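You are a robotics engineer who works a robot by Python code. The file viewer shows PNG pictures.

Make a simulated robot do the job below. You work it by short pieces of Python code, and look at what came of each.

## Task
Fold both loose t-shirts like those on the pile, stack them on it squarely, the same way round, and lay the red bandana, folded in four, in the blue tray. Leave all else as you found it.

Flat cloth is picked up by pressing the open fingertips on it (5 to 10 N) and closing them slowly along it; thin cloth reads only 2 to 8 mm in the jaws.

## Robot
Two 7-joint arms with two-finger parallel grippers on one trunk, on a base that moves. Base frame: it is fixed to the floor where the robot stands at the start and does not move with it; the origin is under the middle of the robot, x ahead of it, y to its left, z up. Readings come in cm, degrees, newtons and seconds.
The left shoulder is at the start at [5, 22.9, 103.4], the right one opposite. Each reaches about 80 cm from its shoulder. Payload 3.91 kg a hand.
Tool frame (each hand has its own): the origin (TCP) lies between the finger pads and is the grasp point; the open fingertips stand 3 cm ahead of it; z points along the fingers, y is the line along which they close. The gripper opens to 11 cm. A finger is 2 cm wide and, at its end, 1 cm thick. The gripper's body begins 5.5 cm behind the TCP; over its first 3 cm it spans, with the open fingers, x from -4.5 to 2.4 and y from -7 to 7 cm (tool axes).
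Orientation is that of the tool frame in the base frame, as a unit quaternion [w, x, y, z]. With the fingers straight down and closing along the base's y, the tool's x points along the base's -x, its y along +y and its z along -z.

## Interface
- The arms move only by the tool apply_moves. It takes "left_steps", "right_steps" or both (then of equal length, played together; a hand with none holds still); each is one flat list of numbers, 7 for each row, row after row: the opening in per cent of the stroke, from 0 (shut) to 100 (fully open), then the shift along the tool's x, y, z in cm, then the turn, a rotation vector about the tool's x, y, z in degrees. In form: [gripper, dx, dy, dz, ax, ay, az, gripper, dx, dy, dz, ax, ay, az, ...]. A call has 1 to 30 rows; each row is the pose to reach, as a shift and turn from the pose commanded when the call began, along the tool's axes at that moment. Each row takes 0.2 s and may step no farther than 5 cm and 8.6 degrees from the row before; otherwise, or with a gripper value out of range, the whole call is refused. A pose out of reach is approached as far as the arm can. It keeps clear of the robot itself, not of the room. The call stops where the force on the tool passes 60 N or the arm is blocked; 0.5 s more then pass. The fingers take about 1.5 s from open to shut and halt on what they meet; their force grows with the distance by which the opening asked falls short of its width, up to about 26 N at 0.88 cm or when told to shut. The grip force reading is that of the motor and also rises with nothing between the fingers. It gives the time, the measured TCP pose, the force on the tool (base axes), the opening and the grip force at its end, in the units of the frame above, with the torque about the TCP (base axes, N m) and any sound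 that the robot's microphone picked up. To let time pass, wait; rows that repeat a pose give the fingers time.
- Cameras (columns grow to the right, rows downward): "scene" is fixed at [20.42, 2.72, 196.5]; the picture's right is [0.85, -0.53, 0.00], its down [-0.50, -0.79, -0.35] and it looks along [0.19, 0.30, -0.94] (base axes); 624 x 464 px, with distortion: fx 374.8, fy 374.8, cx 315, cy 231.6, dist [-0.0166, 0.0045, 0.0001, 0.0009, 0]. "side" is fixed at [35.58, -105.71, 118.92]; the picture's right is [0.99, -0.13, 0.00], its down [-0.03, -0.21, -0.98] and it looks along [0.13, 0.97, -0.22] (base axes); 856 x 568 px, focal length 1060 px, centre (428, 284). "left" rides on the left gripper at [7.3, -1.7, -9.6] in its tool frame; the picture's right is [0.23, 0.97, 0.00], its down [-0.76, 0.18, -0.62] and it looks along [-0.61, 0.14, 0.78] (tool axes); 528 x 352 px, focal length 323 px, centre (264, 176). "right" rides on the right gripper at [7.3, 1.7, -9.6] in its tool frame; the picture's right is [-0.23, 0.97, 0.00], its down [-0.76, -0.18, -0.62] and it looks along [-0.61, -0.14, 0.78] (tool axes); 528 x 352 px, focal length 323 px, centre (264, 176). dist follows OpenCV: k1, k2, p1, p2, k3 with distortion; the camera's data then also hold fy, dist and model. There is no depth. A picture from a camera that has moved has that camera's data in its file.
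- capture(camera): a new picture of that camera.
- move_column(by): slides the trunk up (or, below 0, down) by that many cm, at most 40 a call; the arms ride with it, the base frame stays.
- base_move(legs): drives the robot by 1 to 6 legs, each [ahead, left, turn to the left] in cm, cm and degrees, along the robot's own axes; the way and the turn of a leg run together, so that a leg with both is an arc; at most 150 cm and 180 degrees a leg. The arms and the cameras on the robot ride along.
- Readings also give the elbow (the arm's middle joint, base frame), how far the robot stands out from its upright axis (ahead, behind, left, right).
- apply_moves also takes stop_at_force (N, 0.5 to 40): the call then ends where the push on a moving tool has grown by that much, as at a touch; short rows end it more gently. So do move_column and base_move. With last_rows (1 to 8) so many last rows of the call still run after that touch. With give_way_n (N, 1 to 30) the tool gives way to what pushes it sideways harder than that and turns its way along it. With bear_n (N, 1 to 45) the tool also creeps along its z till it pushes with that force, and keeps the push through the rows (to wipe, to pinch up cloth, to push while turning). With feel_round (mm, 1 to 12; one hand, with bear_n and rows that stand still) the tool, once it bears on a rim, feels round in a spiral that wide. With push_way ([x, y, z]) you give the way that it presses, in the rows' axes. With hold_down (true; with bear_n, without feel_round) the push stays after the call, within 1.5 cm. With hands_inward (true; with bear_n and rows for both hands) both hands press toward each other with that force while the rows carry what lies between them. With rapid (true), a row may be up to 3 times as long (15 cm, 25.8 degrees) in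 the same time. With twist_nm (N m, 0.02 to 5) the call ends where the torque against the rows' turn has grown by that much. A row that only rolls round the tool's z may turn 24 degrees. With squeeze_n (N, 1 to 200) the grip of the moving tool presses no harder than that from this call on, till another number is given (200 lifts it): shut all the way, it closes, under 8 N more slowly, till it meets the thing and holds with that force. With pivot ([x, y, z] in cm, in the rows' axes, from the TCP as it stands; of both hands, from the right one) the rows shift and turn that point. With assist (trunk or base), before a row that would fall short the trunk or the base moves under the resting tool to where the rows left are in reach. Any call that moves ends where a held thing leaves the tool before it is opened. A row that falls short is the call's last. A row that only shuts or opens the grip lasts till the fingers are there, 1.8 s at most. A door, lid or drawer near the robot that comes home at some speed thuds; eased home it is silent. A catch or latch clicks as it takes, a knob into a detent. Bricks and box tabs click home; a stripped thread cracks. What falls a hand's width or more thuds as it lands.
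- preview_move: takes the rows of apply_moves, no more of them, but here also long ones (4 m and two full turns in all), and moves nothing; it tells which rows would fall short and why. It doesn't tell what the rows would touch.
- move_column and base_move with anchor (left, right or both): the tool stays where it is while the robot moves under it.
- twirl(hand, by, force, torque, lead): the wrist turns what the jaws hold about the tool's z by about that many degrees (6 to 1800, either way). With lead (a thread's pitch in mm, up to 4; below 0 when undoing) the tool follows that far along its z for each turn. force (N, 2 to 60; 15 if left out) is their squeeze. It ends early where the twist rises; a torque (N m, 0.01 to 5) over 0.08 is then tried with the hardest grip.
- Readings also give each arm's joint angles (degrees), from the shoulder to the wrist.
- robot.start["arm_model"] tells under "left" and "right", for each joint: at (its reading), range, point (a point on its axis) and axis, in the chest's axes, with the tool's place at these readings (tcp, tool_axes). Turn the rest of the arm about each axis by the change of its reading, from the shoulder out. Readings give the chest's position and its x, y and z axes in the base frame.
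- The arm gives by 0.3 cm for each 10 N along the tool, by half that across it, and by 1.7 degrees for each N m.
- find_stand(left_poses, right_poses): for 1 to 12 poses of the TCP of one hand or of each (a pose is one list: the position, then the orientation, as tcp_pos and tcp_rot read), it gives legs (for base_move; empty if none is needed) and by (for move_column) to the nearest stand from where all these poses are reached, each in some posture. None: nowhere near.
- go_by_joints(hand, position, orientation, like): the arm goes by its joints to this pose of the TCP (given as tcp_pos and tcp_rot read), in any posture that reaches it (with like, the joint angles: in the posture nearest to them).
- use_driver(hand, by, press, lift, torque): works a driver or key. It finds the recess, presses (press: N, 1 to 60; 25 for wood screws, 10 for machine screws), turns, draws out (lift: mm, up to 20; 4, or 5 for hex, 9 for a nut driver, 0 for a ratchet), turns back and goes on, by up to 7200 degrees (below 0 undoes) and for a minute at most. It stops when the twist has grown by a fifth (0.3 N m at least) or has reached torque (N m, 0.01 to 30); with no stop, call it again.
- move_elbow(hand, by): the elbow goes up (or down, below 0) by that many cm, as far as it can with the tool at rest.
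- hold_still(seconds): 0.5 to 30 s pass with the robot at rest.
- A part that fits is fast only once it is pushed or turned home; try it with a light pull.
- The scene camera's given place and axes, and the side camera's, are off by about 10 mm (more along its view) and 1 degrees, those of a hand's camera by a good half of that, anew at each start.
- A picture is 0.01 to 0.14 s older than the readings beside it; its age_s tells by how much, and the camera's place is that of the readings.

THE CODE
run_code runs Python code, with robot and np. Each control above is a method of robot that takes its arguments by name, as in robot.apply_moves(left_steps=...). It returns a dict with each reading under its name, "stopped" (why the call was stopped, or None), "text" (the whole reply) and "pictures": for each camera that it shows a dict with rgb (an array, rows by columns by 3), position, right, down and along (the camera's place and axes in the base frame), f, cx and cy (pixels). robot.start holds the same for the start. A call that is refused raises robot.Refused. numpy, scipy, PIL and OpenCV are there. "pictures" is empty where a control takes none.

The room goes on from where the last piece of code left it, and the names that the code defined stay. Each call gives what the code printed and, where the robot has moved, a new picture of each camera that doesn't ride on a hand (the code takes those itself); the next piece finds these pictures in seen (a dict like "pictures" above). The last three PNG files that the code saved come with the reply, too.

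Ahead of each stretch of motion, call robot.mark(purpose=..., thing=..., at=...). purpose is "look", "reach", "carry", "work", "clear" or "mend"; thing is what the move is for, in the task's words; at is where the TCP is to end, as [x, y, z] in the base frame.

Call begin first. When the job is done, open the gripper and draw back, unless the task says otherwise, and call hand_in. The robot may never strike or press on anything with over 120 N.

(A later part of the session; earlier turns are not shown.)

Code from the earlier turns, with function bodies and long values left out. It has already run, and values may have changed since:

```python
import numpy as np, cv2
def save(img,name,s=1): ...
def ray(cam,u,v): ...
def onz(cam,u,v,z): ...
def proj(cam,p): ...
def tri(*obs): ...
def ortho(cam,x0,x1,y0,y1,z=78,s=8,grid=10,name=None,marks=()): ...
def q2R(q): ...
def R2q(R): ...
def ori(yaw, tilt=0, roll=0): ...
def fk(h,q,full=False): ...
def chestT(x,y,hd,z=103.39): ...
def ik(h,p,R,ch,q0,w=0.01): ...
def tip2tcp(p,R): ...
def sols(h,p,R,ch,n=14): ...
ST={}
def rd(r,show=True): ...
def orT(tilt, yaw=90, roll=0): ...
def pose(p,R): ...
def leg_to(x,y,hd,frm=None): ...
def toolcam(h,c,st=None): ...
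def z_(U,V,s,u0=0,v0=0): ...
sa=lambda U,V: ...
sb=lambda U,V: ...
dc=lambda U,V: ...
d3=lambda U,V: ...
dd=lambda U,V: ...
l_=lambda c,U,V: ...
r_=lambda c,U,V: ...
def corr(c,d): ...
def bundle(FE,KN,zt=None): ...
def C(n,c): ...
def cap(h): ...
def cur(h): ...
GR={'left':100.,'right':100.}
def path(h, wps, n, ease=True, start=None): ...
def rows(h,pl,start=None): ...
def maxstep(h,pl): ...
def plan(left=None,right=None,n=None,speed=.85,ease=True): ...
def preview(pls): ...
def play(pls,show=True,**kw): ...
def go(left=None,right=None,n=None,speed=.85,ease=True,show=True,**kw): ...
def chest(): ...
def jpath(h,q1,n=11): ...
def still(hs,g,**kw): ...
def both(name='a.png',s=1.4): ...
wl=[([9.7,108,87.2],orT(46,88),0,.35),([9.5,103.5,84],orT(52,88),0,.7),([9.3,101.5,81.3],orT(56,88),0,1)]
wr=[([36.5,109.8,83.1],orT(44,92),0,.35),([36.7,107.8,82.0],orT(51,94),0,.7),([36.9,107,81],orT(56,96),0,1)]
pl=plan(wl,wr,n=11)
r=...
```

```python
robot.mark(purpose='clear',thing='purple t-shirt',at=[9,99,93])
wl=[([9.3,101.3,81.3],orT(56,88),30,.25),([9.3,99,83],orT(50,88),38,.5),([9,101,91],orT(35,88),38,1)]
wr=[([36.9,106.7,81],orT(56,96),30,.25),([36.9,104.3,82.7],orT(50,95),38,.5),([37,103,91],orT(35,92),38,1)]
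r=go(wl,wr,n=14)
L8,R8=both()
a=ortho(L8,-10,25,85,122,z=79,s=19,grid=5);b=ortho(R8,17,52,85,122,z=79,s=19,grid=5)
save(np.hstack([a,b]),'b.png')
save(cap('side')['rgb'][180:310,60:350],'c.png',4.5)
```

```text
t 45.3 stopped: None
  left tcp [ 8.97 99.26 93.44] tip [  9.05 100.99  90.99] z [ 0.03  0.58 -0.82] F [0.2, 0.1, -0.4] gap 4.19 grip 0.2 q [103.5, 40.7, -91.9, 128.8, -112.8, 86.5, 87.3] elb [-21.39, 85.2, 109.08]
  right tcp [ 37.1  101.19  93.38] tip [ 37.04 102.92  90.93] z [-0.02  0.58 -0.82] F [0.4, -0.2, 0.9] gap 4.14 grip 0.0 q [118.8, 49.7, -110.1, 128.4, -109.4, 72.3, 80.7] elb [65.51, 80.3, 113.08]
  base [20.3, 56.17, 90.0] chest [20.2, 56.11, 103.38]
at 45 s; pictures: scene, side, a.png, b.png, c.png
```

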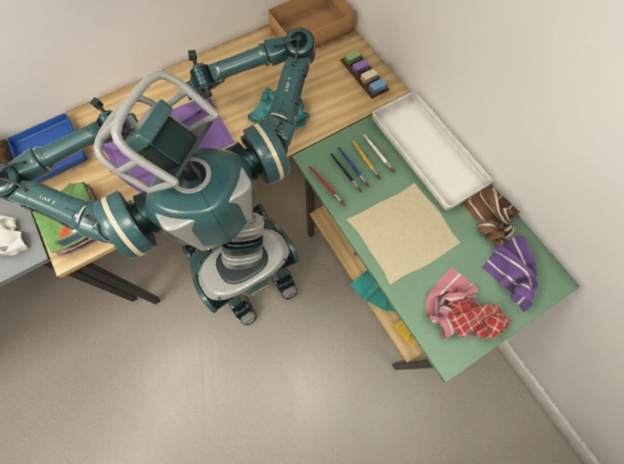

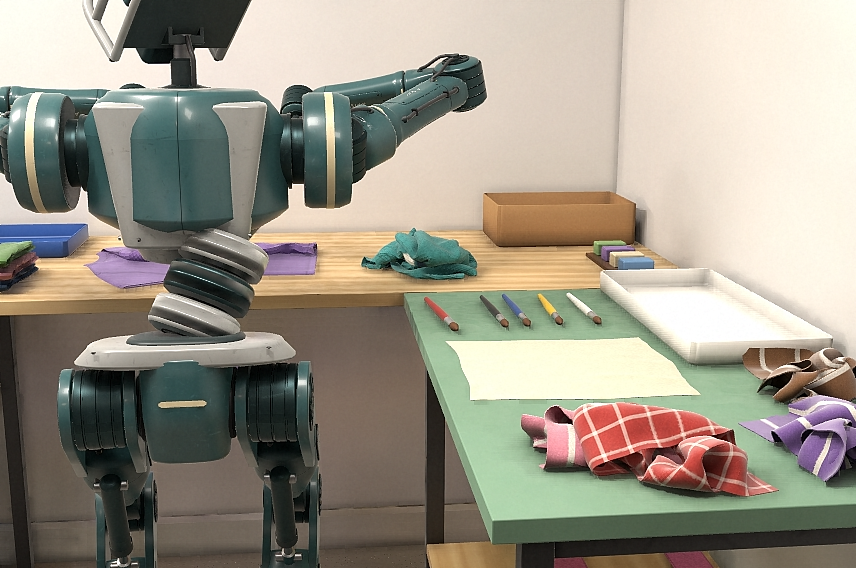

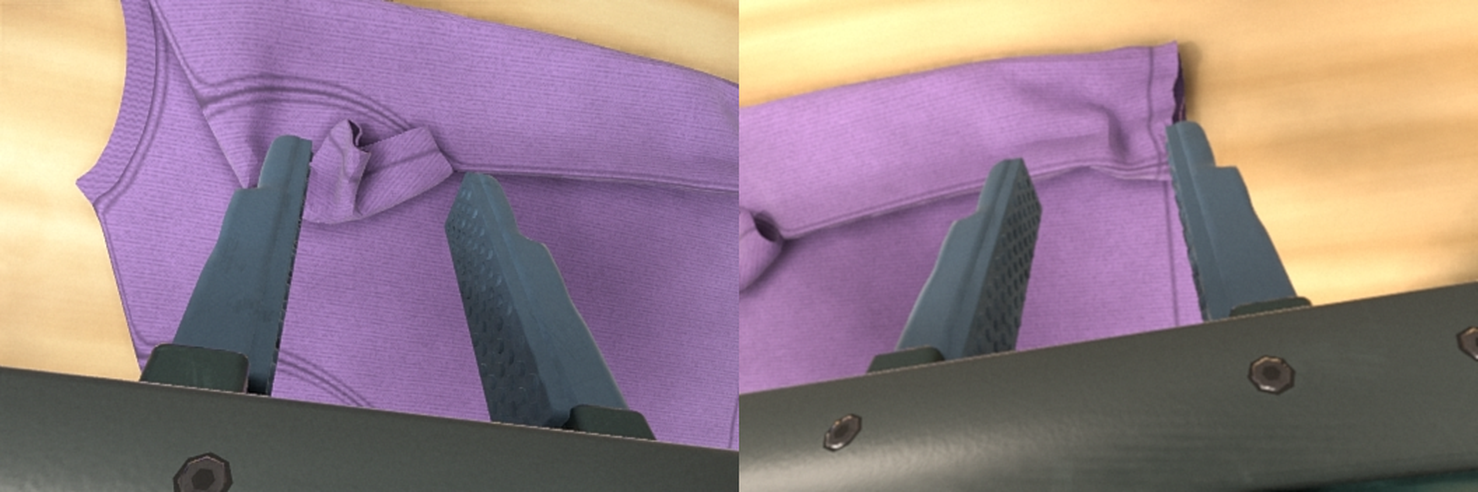

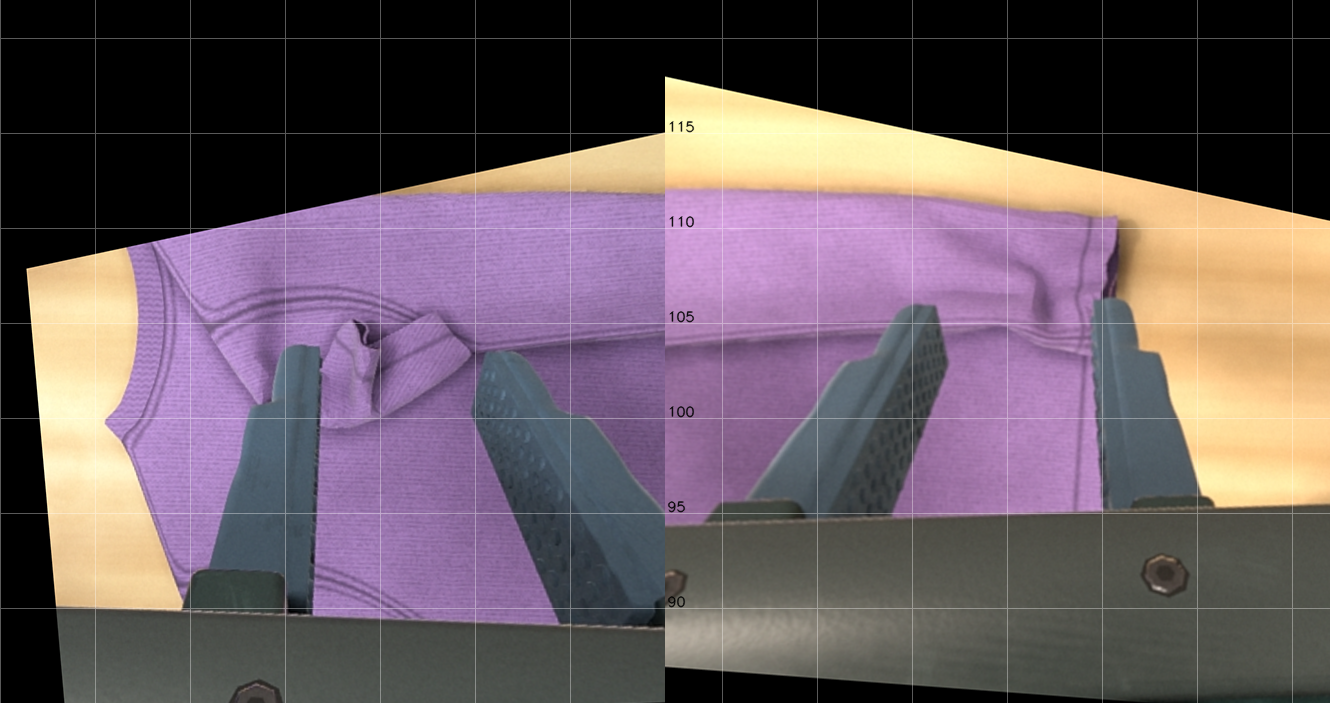

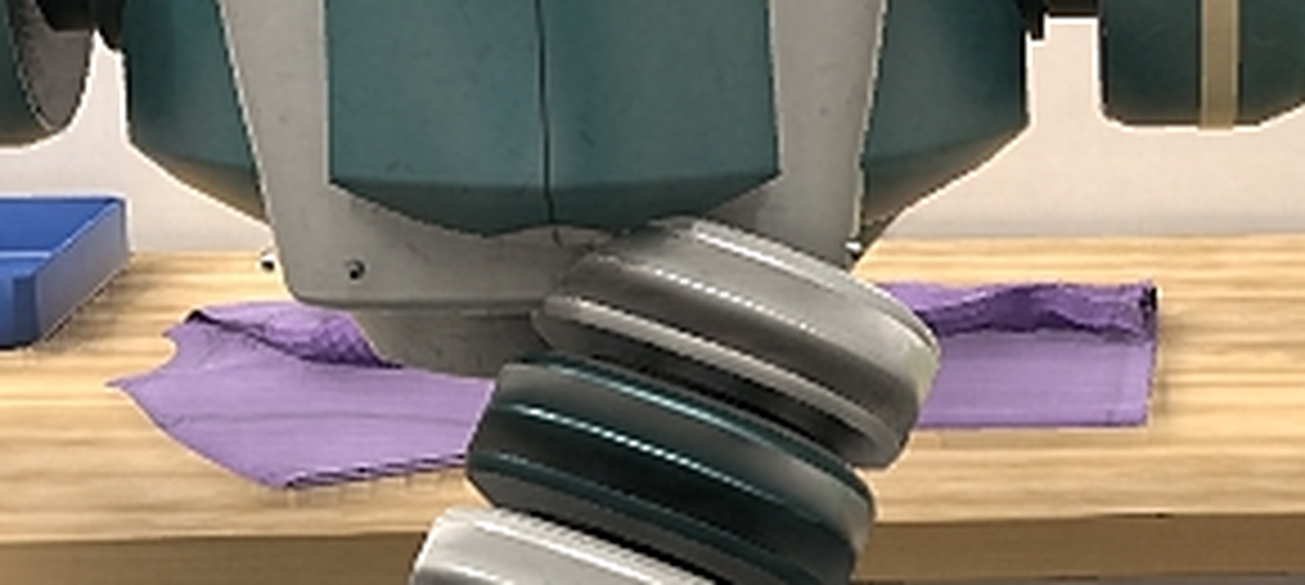

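```python
save(L8['rgb'][40:200,130:370],'a.png',5)
print(tri((L8,*z_(432,127,1.4)),(R8,*z_(762-739,212,1.4))),tri((L8,*z_(455,168,1.4)),(R8,*z_(782-739,238,1.4))))
def follow(h,poses,ch,q0):
    q=np.array(q0,float)
    for p,R in poses:
        q,e=ik(h,tip2tcp(p,R),R,ch,q,w=.02)
        pts=fk(h,q,True)[2]
        print('  ',h,np.round(p,0),q.round(0),'err %.2f'%e,'elbow',(ch[1]@pts[3]+ch[0]).round(0),'wrist',(ch[1]@pts[5]+ch[0]).round(0))
for by,bz in((50,103.4),(48,111)):
    ch=chestT(20.3,by,90,bz);print(by,bz)
    follow('left',[([8,82,84],orT(15,105)),([8,82,78.8],orT(15,105)),([8.5,95,89],orT(-5,95)),([9,104,81.5],orT(-20,90))],ch,ST['left_joint angles'])
    follow('right',[([36.5,87.5,84],orT(30)),([36.5,87.5,79],orT(35)),([36.5,93.4,84],orT(0)),([36.5,97.5,81],orT(-30))],ch,ST['right_joint angles'])
```

```text
(array([ 13.41, 105.65,  78.35]), [0.08, 0.08]) (array([ 14.96, 103.63,  78.84]), [0.04, 0.04])
50 103.4
   left [ 8 82 84] [ 99.  38. -94. 140. -98.  92. 116.] err 0.00 elbow [-20.  80. 107.] wrist [  9.  76. 105.]
   left [ 8. 82. 79.] [  93.   38. -101.  140. -109.   89.  118.] err 0.00 elbow [-20.  81. 104.] wrist [  9.  76. 100.]
   left [ 8. 95. 89.] [ 96.  32. -84.  96. -80. 100.  70.] err 0.00 elbow [-17.  82. 106.] wrist [  8.  97. 111.]
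   left [  9. 104.  82.] [ 88.  11. -88.  46. -81. 106.  37.] err 0.00 elbow [ -7.  86. 102.] wrist [  9. 112. 102.]
   right [36. 88. 84.] [ 111.   49. -113.  144. -117.   78.   99.] err 0.13 elbow [ 66.  75. 111.] wrist [ 36.  77. 103.]
   right [36. 88. 79.] [  95.   49. -113.  144. -138.   82.  103.] err 0.68 elbow [ 65.  77. 105.] wrist [36. 76. 97.]
   right [36. 93. 84.] [ 96.  43. -93. 108. -85.  90.  65.] err 0.00 elbow [ 63.  79. 106.] wrist [ 36.  93. 106.]
   right [36. 98. 81.] [ 87.  24. -92.  63. -71. 109.  42.] err 0.00 elbow [ 54.  84. 102.] wrist [ 36. 109. 100.]
48 111
   left [ 8 82 84] [  87.   38. -101.  135. -114.   89.  114.] err 0.00 elbow [-20.  79. 109.] wrist [  9.  76. 105.]
   left [ 8. 82. 79.] [  81.   37. -106.  132. -124.   85.  115.] err 0.00 elbow [-20.  78. 107.] wrist [  9.  76. 100.]
   left [ 8. 95. 89.] [ 87.  31. -86.  92. -88.  94.  66.] err 0.00 elbow [-17.  81. 110.] wrist [  8.  97. 111.]
   left [  9. 104.  82.] [ 81.   2. -88.  26. -87. 101.  25.] err 0.01 elbow [ -2.  84. 106.] wrist [  9. 112. 102.]
   right [36. 88. 84.] [  99.   47. -119.  138. -134.   74.  102.] err 0.00 elbow [ 65.  75. 114.] wrist [ 36.  77. 103.]
   right [36. 88. 79.] [  89.   45. -124.  136. -153.   75.  109.] err 0.00 elbow [ 64.  76. 110.] wrist [36. 75. 97.]
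   right [36. 93. 84.] [ 90.  40. -99. 103. -92.  81.  62.] err 0.00 elbow [ 62.  78. 111.] wrist [ 36.  93. 106.]
   right [36. 98. 81.] [ 81.  18. -95.  50. -76. 104.  33.] err 0.00 elbow [ 51.  83. 106.] wrist [ 36. 109. 100.]
at 45 s; pictures: a.png
```

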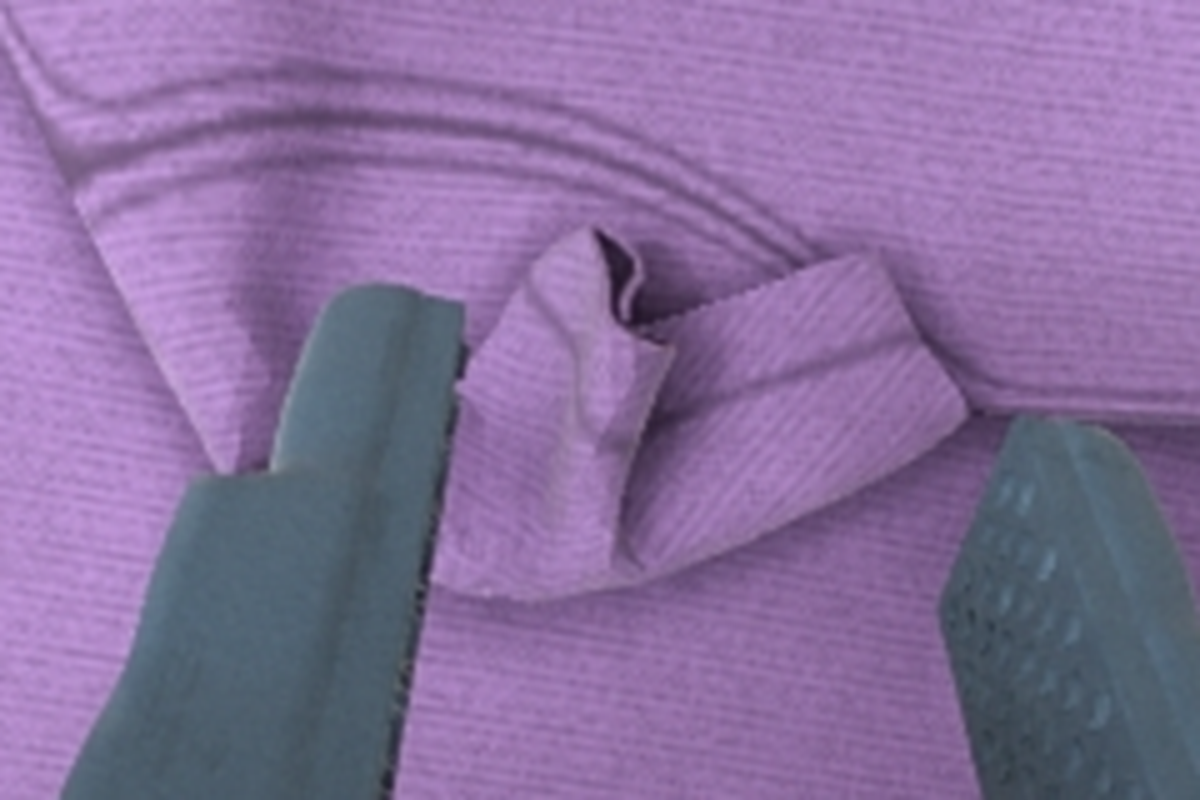

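```python
robot.mark(purpose='reach',thing='purple t-shirt, near sleeve and hem corner',at=[8.5,81,87])
r=rd(robot.base_move(legs=[[-8.5,0,0]]),False)
pl=plan([([8.6,82.3,84],orT(18,108),34)],[([36.5,86.5,84],orT(30,90),34)],speed=.6)
r=preview(pl)
if 'every row' in r['text']:
    r=play(pl)
    L9,R9=both()
    a=ortho(L9,-5,20,72,97,z=78.3,s=26,grid=5);b=ortho(R9,25,50,75,100,z=78.3,s=26,grid=5)
    save(np.hstack([a,b]),'b.png')
```

```text
7 rows; every row is in reach
t 49.2 stopped: None
  left tcp [ 8.95 81.4  86.88] tip [ 8.66 82.29 84.03] z [-0.1   0.3  -0.95] F [0.2, 0.1, 0.1] gap 3.89 grip 0.1 q [96.5, 35.5, -92.4, 134.7, -101.3, 95.5, 116.2] elb [-19.1, 78.5, 106.22]
  right tcp [36.47 85.13 86.71] tip [36.47 86.64 84.12] z [ 0.    0.5  -0.86] F [0.0, -0.4, 0.6] gap 3.84 grip 0.0 q [113.0, 49.3, -114.4, 141.0, -116.8, 75.6, 96.1] elb [65.39, 72.59, 111.0]
  base [20.38, 47.33, 90.3] chest [20.22, 47.31, 103.29]
at 49 s; pictures: scene, side, a.png, b.png
```

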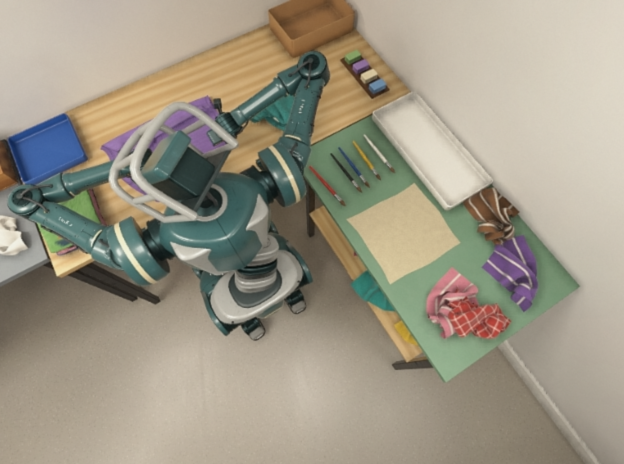

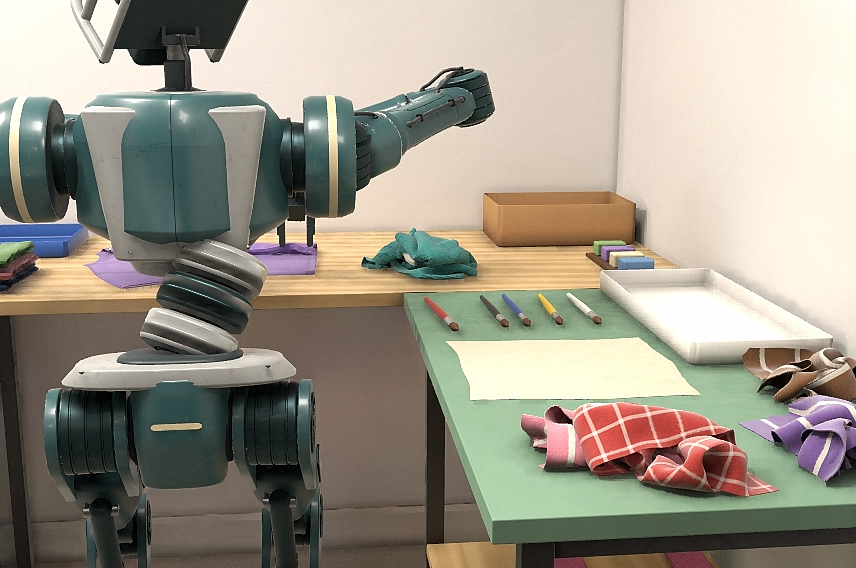

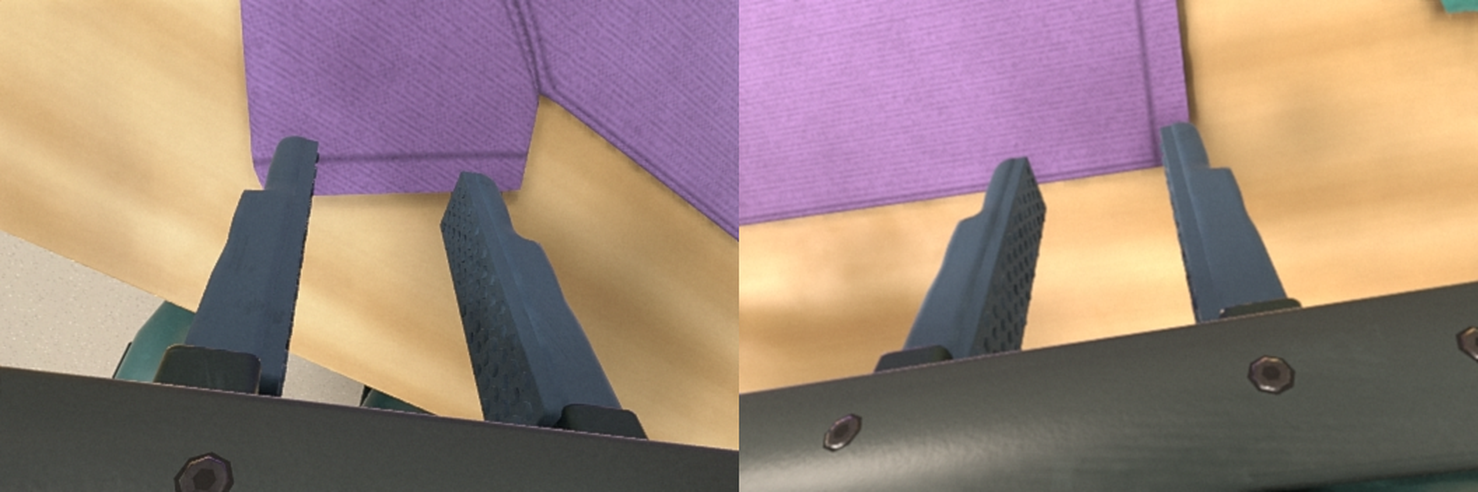

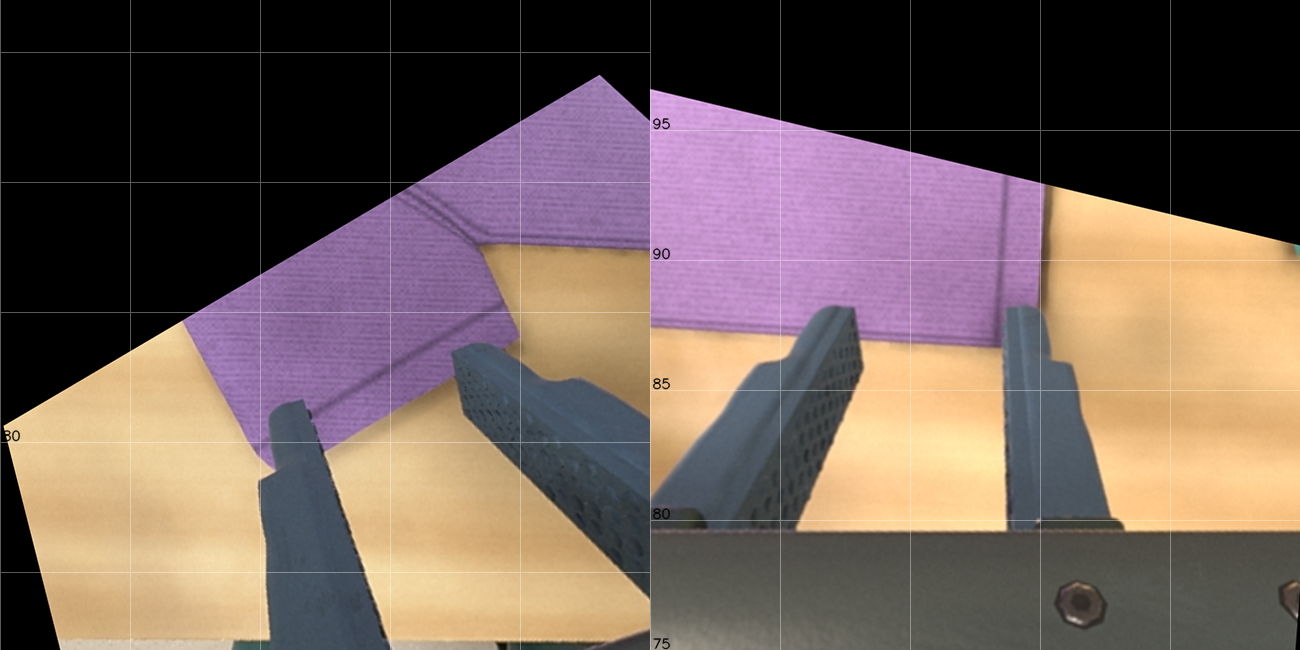

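```python
def pinch(hs,shift=None,n=7,force=7,pre=4,g0=None):
    # press, then close along the cloth; shift: base-frame drift of each tool while closing
    st={}
    for h in hs:
        _,R=cur(h);s=np.array((shift or {}).get(h,[0,0,0]),float);g=GR[h];rw=[]
        for i in range(pre): rw+=[g,0,0,0,0,0,0]
        for i in range(1,n+1): rw+=[g*(1-i/n) if g*(1-i/n)>9 else 0.]+list(map(float,R.T@s*i/n))+[0,0,0]
        rw+=[0.]+list(map(float,R.T@s))+[0,0,0]
        st[h+'_steps']=rw;GR[h]=0.
    return rd(robot.apply_moves(**st,bear_n=force))
r=go([([7.6,82.0,79.25],orT(18,108),34)],[([36.8,88.2,79.45],orT(30,90),34)],n=6,show=False)
r=pinch(['left','right'],{'left':[1.55,.5,0],'right':[-1.6,0,0]},n=6)
L10,R10=both()
```

```text
t 53.2 stopped: None
  left tcp [ 9.32 81.9  81.35] tip [ 9.03 82.78 78.5 ] z [-0.1   0.29 -0.95] F [-1.6, -0.5, 5.5] gap 0.44 grip 7.1 q [90.3, 34.3, -99.1, 132.9, -112.0, 91.5, 117.7] elb [-18.59, 78.92, 103.1]
  right tcp [35.28 87.21 81.41] tip [35.28 88.73 78.82] z [ 0.    0.51 -0.86] F [1.7, 0.3, 7.8] gap 0.53 grip 7.0 q [104.3, 44.2, -118.1, 135.1, -127.4, 72.7, 99.8] elb [63.4, 75.39, 108.22]
  base [20.38, 47.33, 90.3] chest [20.22, 47.26, 103.28]
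at 53 s; pictures: scene, side, a.png
```

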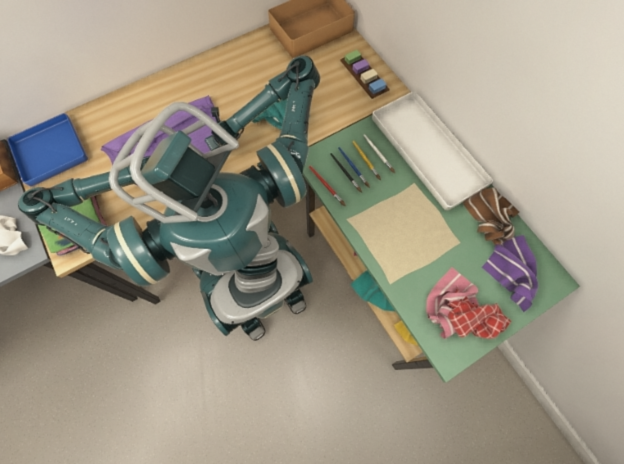

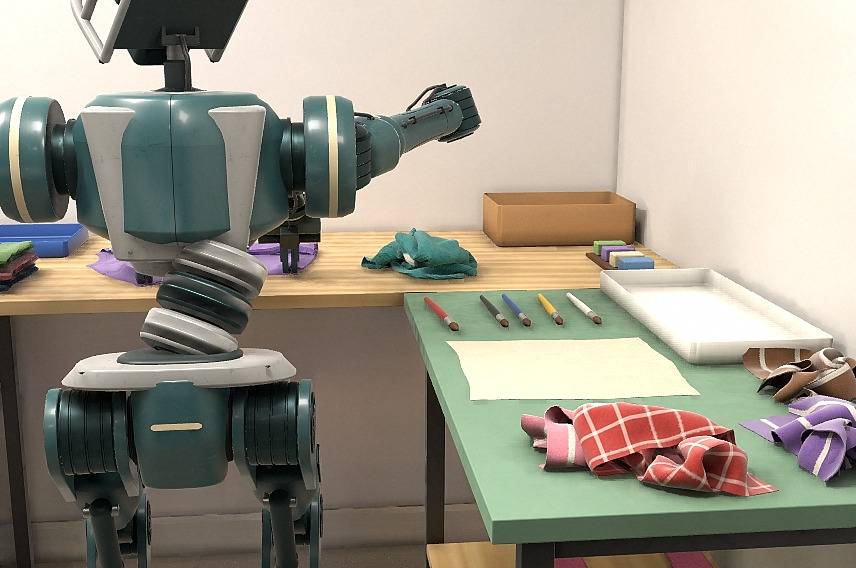

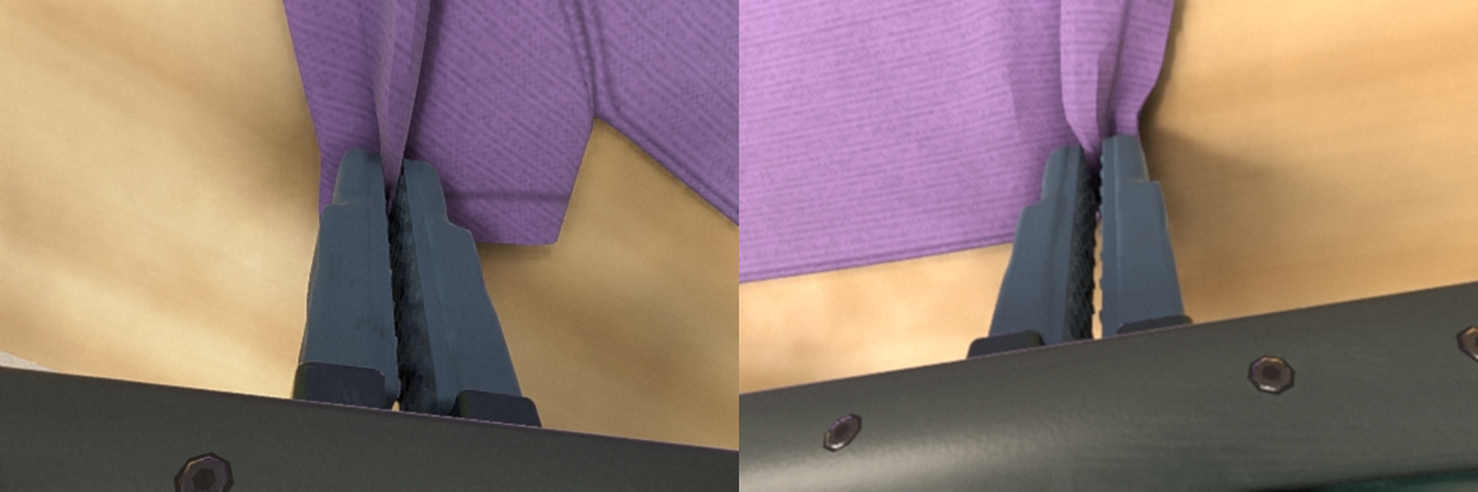

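```python
robot.mark(purpose='work',thing='purple t-shirt, fold near side in',at=[10,103,85])
wl=[([9.2,84.2,82.3],orT(15,105),0,.17),([9.5,88,86.3],orT(8,100),0,.35),([9.8,94,88.6],orT(-2,94),0,.56),([10,99.5,86.3],orT(-12,89),0,.78),([10.1,102.2,82.3],orT(-20,86),0,1)]
wr=[([35.3,89.2,80.3],orT(22),0,.17),([35.4,90.8,82.2],orT(11),0,.35),([35.5,93.3,83.2],orT(-3),0,.56),([35.6,95.2,82.5],orT(-16),0,.78),([35.7,96.1,81],orT(-28),0,1)]
pl=plan(wl,wr,n=22);r=preview(pl)
if 'every row' in r['text']:
    r=play(pl)
    L11,R11=both()
    a=ortho(L11,-8,22,85,115,z=79,s=22,grid=5);b=ortho(R11,20,50,85,115,z=79,s=22,grid=5)
    save(np.hstack([a,b]),'b.png')
    save(cap('side')['rgb'][180:310,60:350],'c.png',4.5)
```

```text
22 rows; every row is in reach
t 58.1 stopped: None
  left tcp [ 10.21 103.26  84.79] tip [ 10.15 102.24  81.97] z [-0.02 -0.34 -0.94] F [0.0, -0.1, 0.2] gap 0.44 grip 6.8 q [89.4, 5.3, -90.5, 37.7, -80.1, 106.7, 29.7] elb [-3.72, 83.28, 102.98]
  right tcp [35.65 97.52 83.23] tip [35.63 96.1  80.59] z [-0.01 -0.47 -0.88] F [0.5, 0.6, 0.3] gap 0.51 grip 6.0 q [95.5, 20.7, -108.4, 60.2, -59.7, 100.9, 37.4] elb [52.2, 82.01, 105.49]
  base [20.38, 47.33, 90.3] chest [20.22, 47.32, 103.34]
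at 61 s; pictures: scene, side, a.png, b.png, c.png
```

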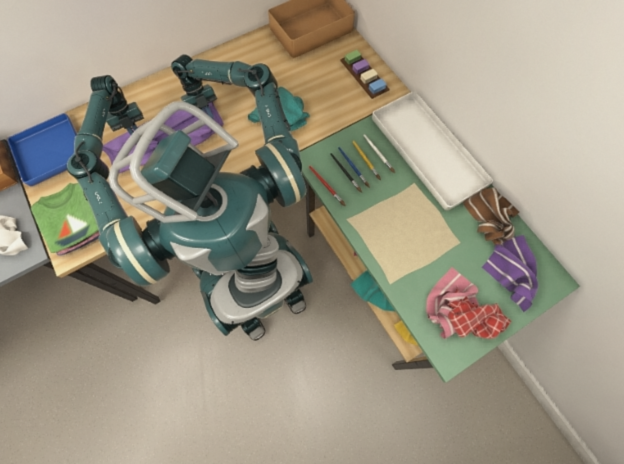

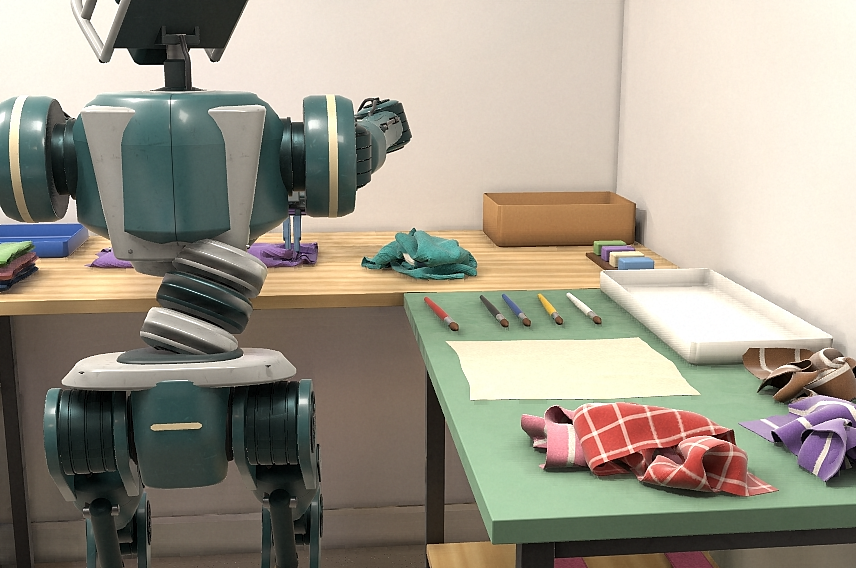

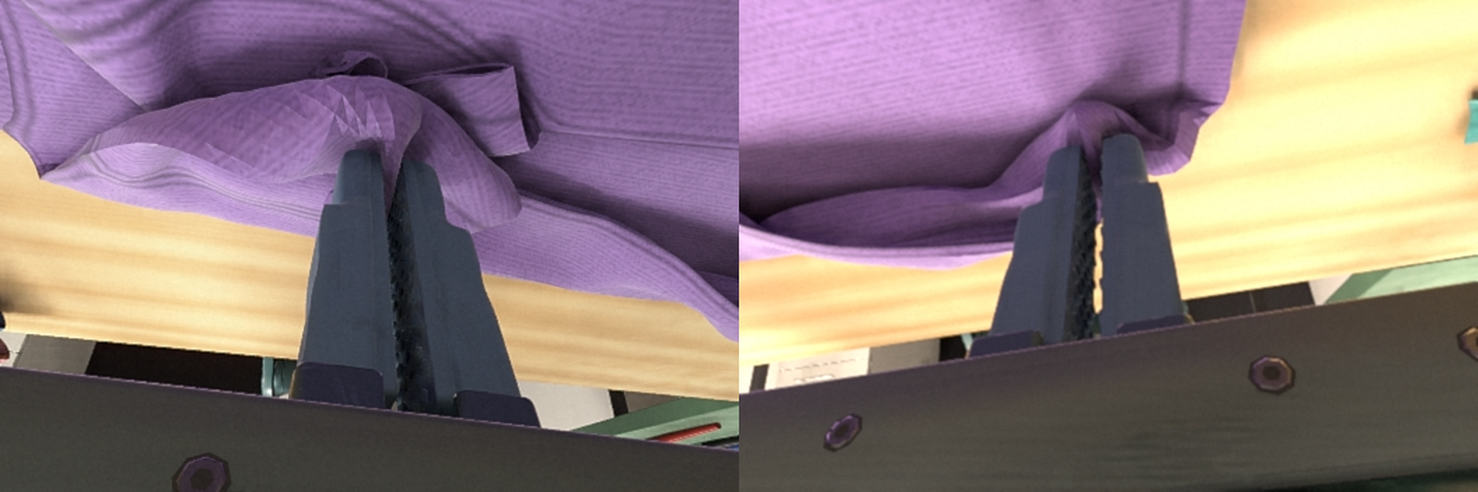

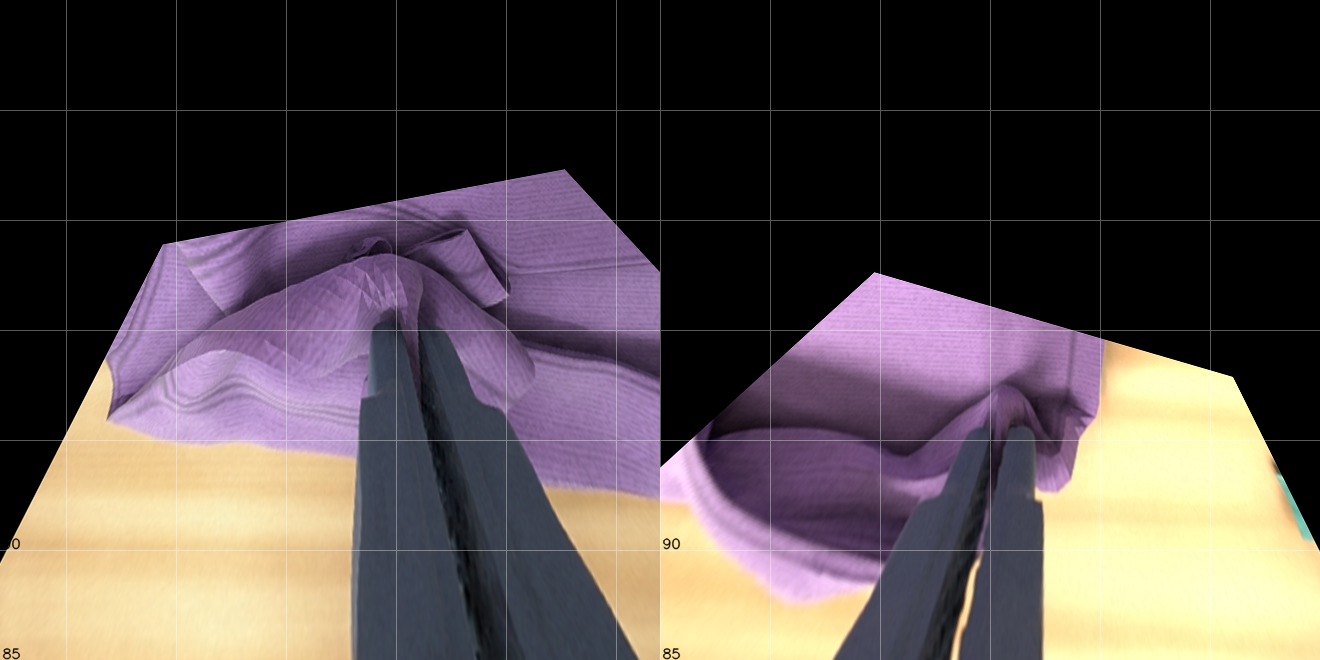

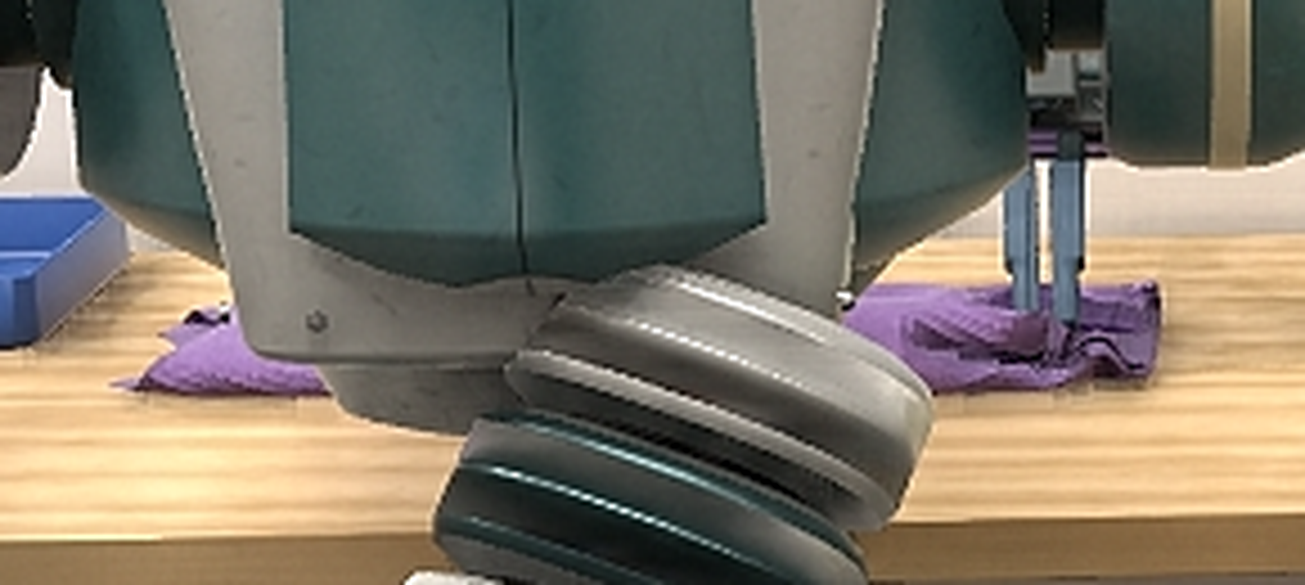

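```python
wl=[([9.6,104.6,82.2],orT(-20,86),0)]
wr=[([36.4,98.3,81.3],orT(-31),0)]
pl=plan(wl,wr,n=6);r=preview(pl)
if 'every row' in r['text']:
    r=play(pl)
    L12,R12=both()
    a=ortho(L12,-8,22,85,115,z=79,s=22,grid=5);b=ortho(R12,20,50,85,115,z=79,s=22,grid=5)
    save(np.hstack([a,b]),'b.png')
    save(cap('side')['rgb'][180:310,60:350],'c.png',4.5)
```

```text
6 rows; every row is in reach
t 65.7 stopped: None
  left tcp [  9.62 105.5   85.04] tip [  9.55 104.47  82.22] z [-0.02 -0.34 -0.94] F [-0.1, -0.2, 0.0] gap 0.44 grip 7.1 q [89.7, -7.6, -92.2, 9.3, -83.3, 108.9, 13.2] elb [3.31, 82.71, 103.19]
  right tcp [36.41 99.84 83.9 ] tip [36.41 98.29 81.33] z [ 0.   -0.52 -0.86] F [0.5, 0.6, 0.2] gap 0.51 grip 6.5 q [93.8, 14.8, -108.7, 45.6, -59.6, 107.3, 30.2] elb [49.09, 82.79, 104.82]
  base [20.38, 47.33, 90.3] chest [20.19, 47.33, 103.45]
at 68 s; pictures: scene, side, a.png, b.png, c.png
```

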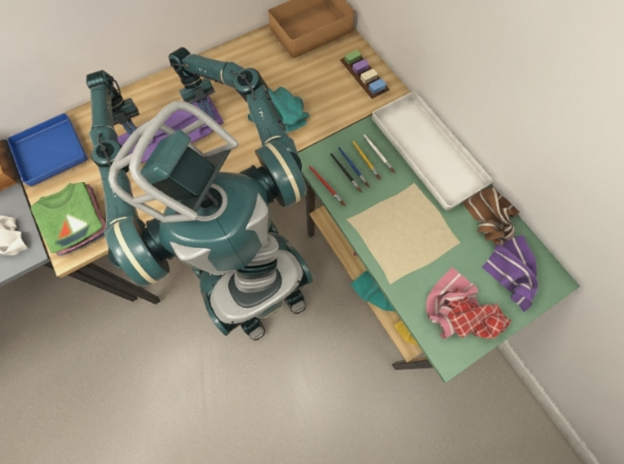

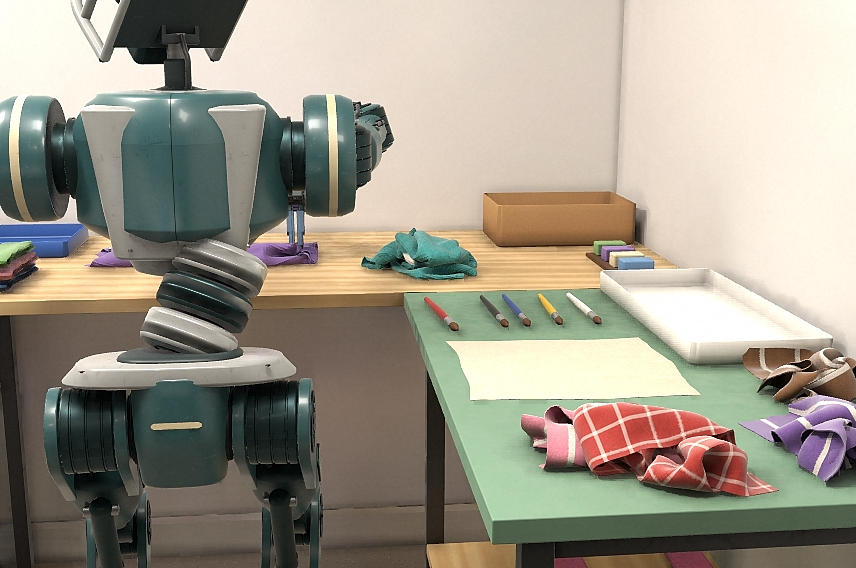

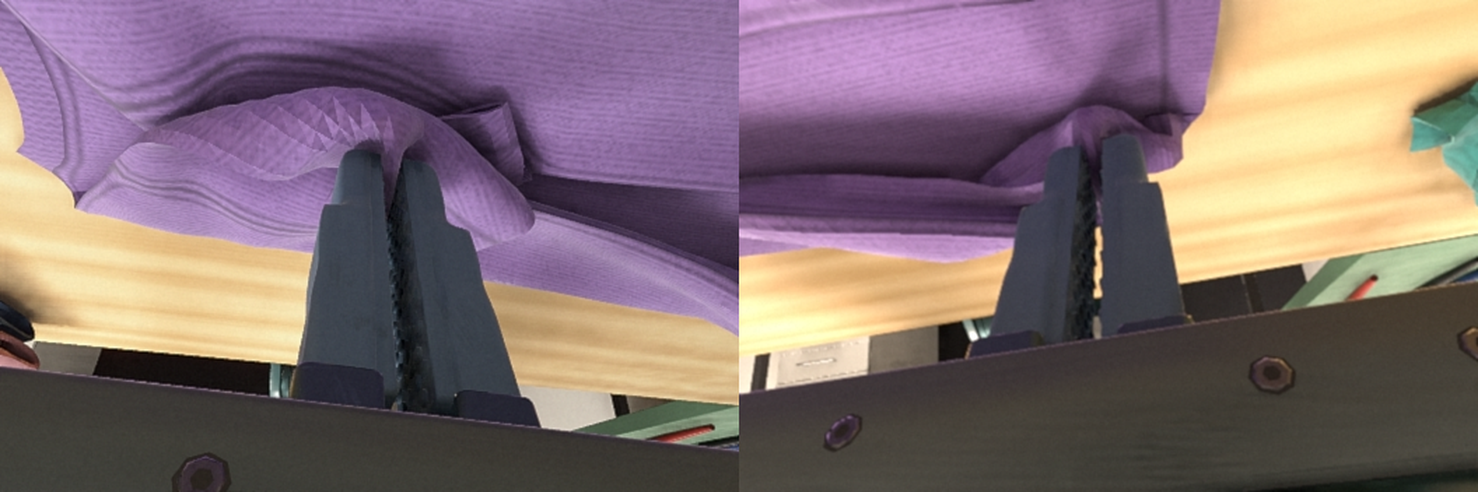

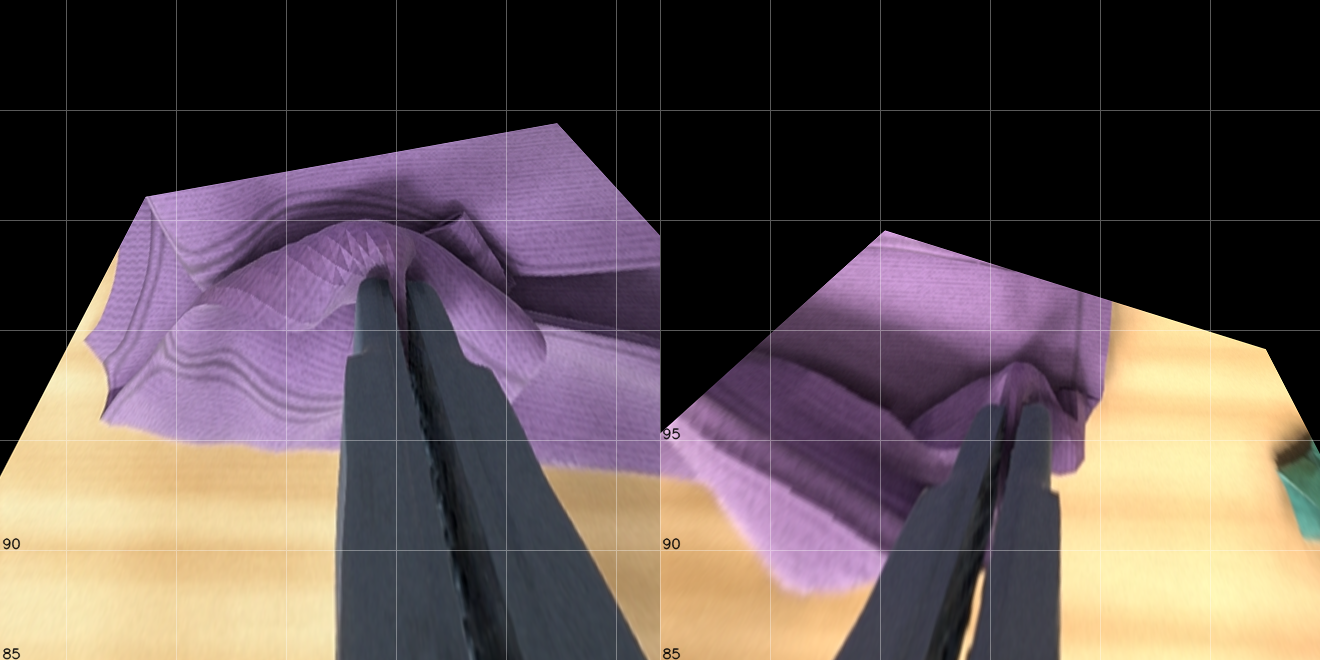

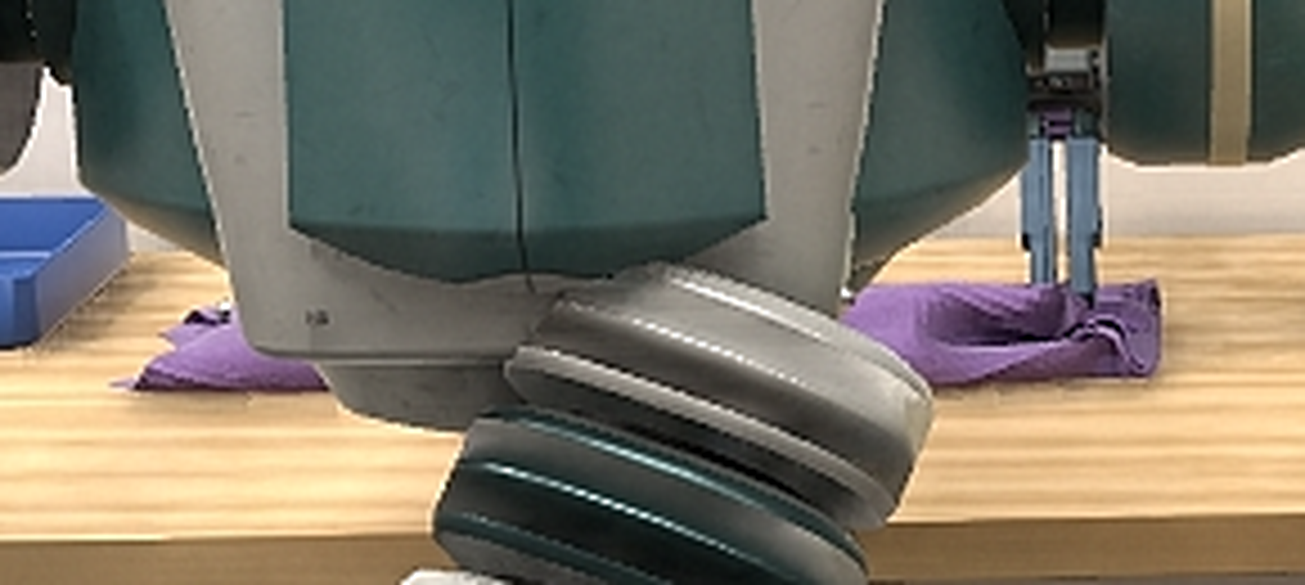

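```python
robot.mark(purpose='clear',thing='purple t-shirt',at=[12,100,97])
wl=[([9.6,104.8,82.2],orT(-18,86),30,.22),([9.6,106.3,85],orT(-8,87),38,.45),([11,103,95],orT(30,88),38,1)]
wr=[([36.4,98.9,81.3],orT(-30),30,.22),([36.4,101,84],orT(-18),38,.45),([35,102,94],orT(28),38,1)]
r=go(wl,wr,n=16)
L13,R13=both()
a=ortho(L13,-10,25,85,122,z=79,s=19,grid=5);b=ortho(R13,17,52,85,122,z=79,s=19,grid=5)
save(np.hstack([a,b]),'b.png')
save(cap('side')['rgb'][180:310,60:350],'c.png',4.5)
```

```text
t 72.7 stopped: None
  left tcp [ 11.03 101.57  97.67] tip [ 11.06 103.07  95.07] z [ 0.01  0.5  -0.87] F [-0.1, 0.2, -0.3] gap 4.05 grip 0.2 q [105.8, 29.2, -91.0, 97.0, -103.0, 83.1, 66.7] elb [-16.22, 79.2, 111.1]
  right tcp [ 35.04 100.66  96.59] tip [ 35.04 102.06  93.94] z [-0.    0.47 -0.88] F [-0.3, -0.3, 0.6] gap 4.07 grip 0.0 q [118.8, 37.1, -108.9, 102.3, -93.3, 71.9, 65.7] elb [60.21, 75.39, 115.41]
  base [20.38, 47.33, 90.3] chest [20.2, 47.33, 103.48]
at 73 s; pictures: scene, side, a.png, b.png, c.png
```

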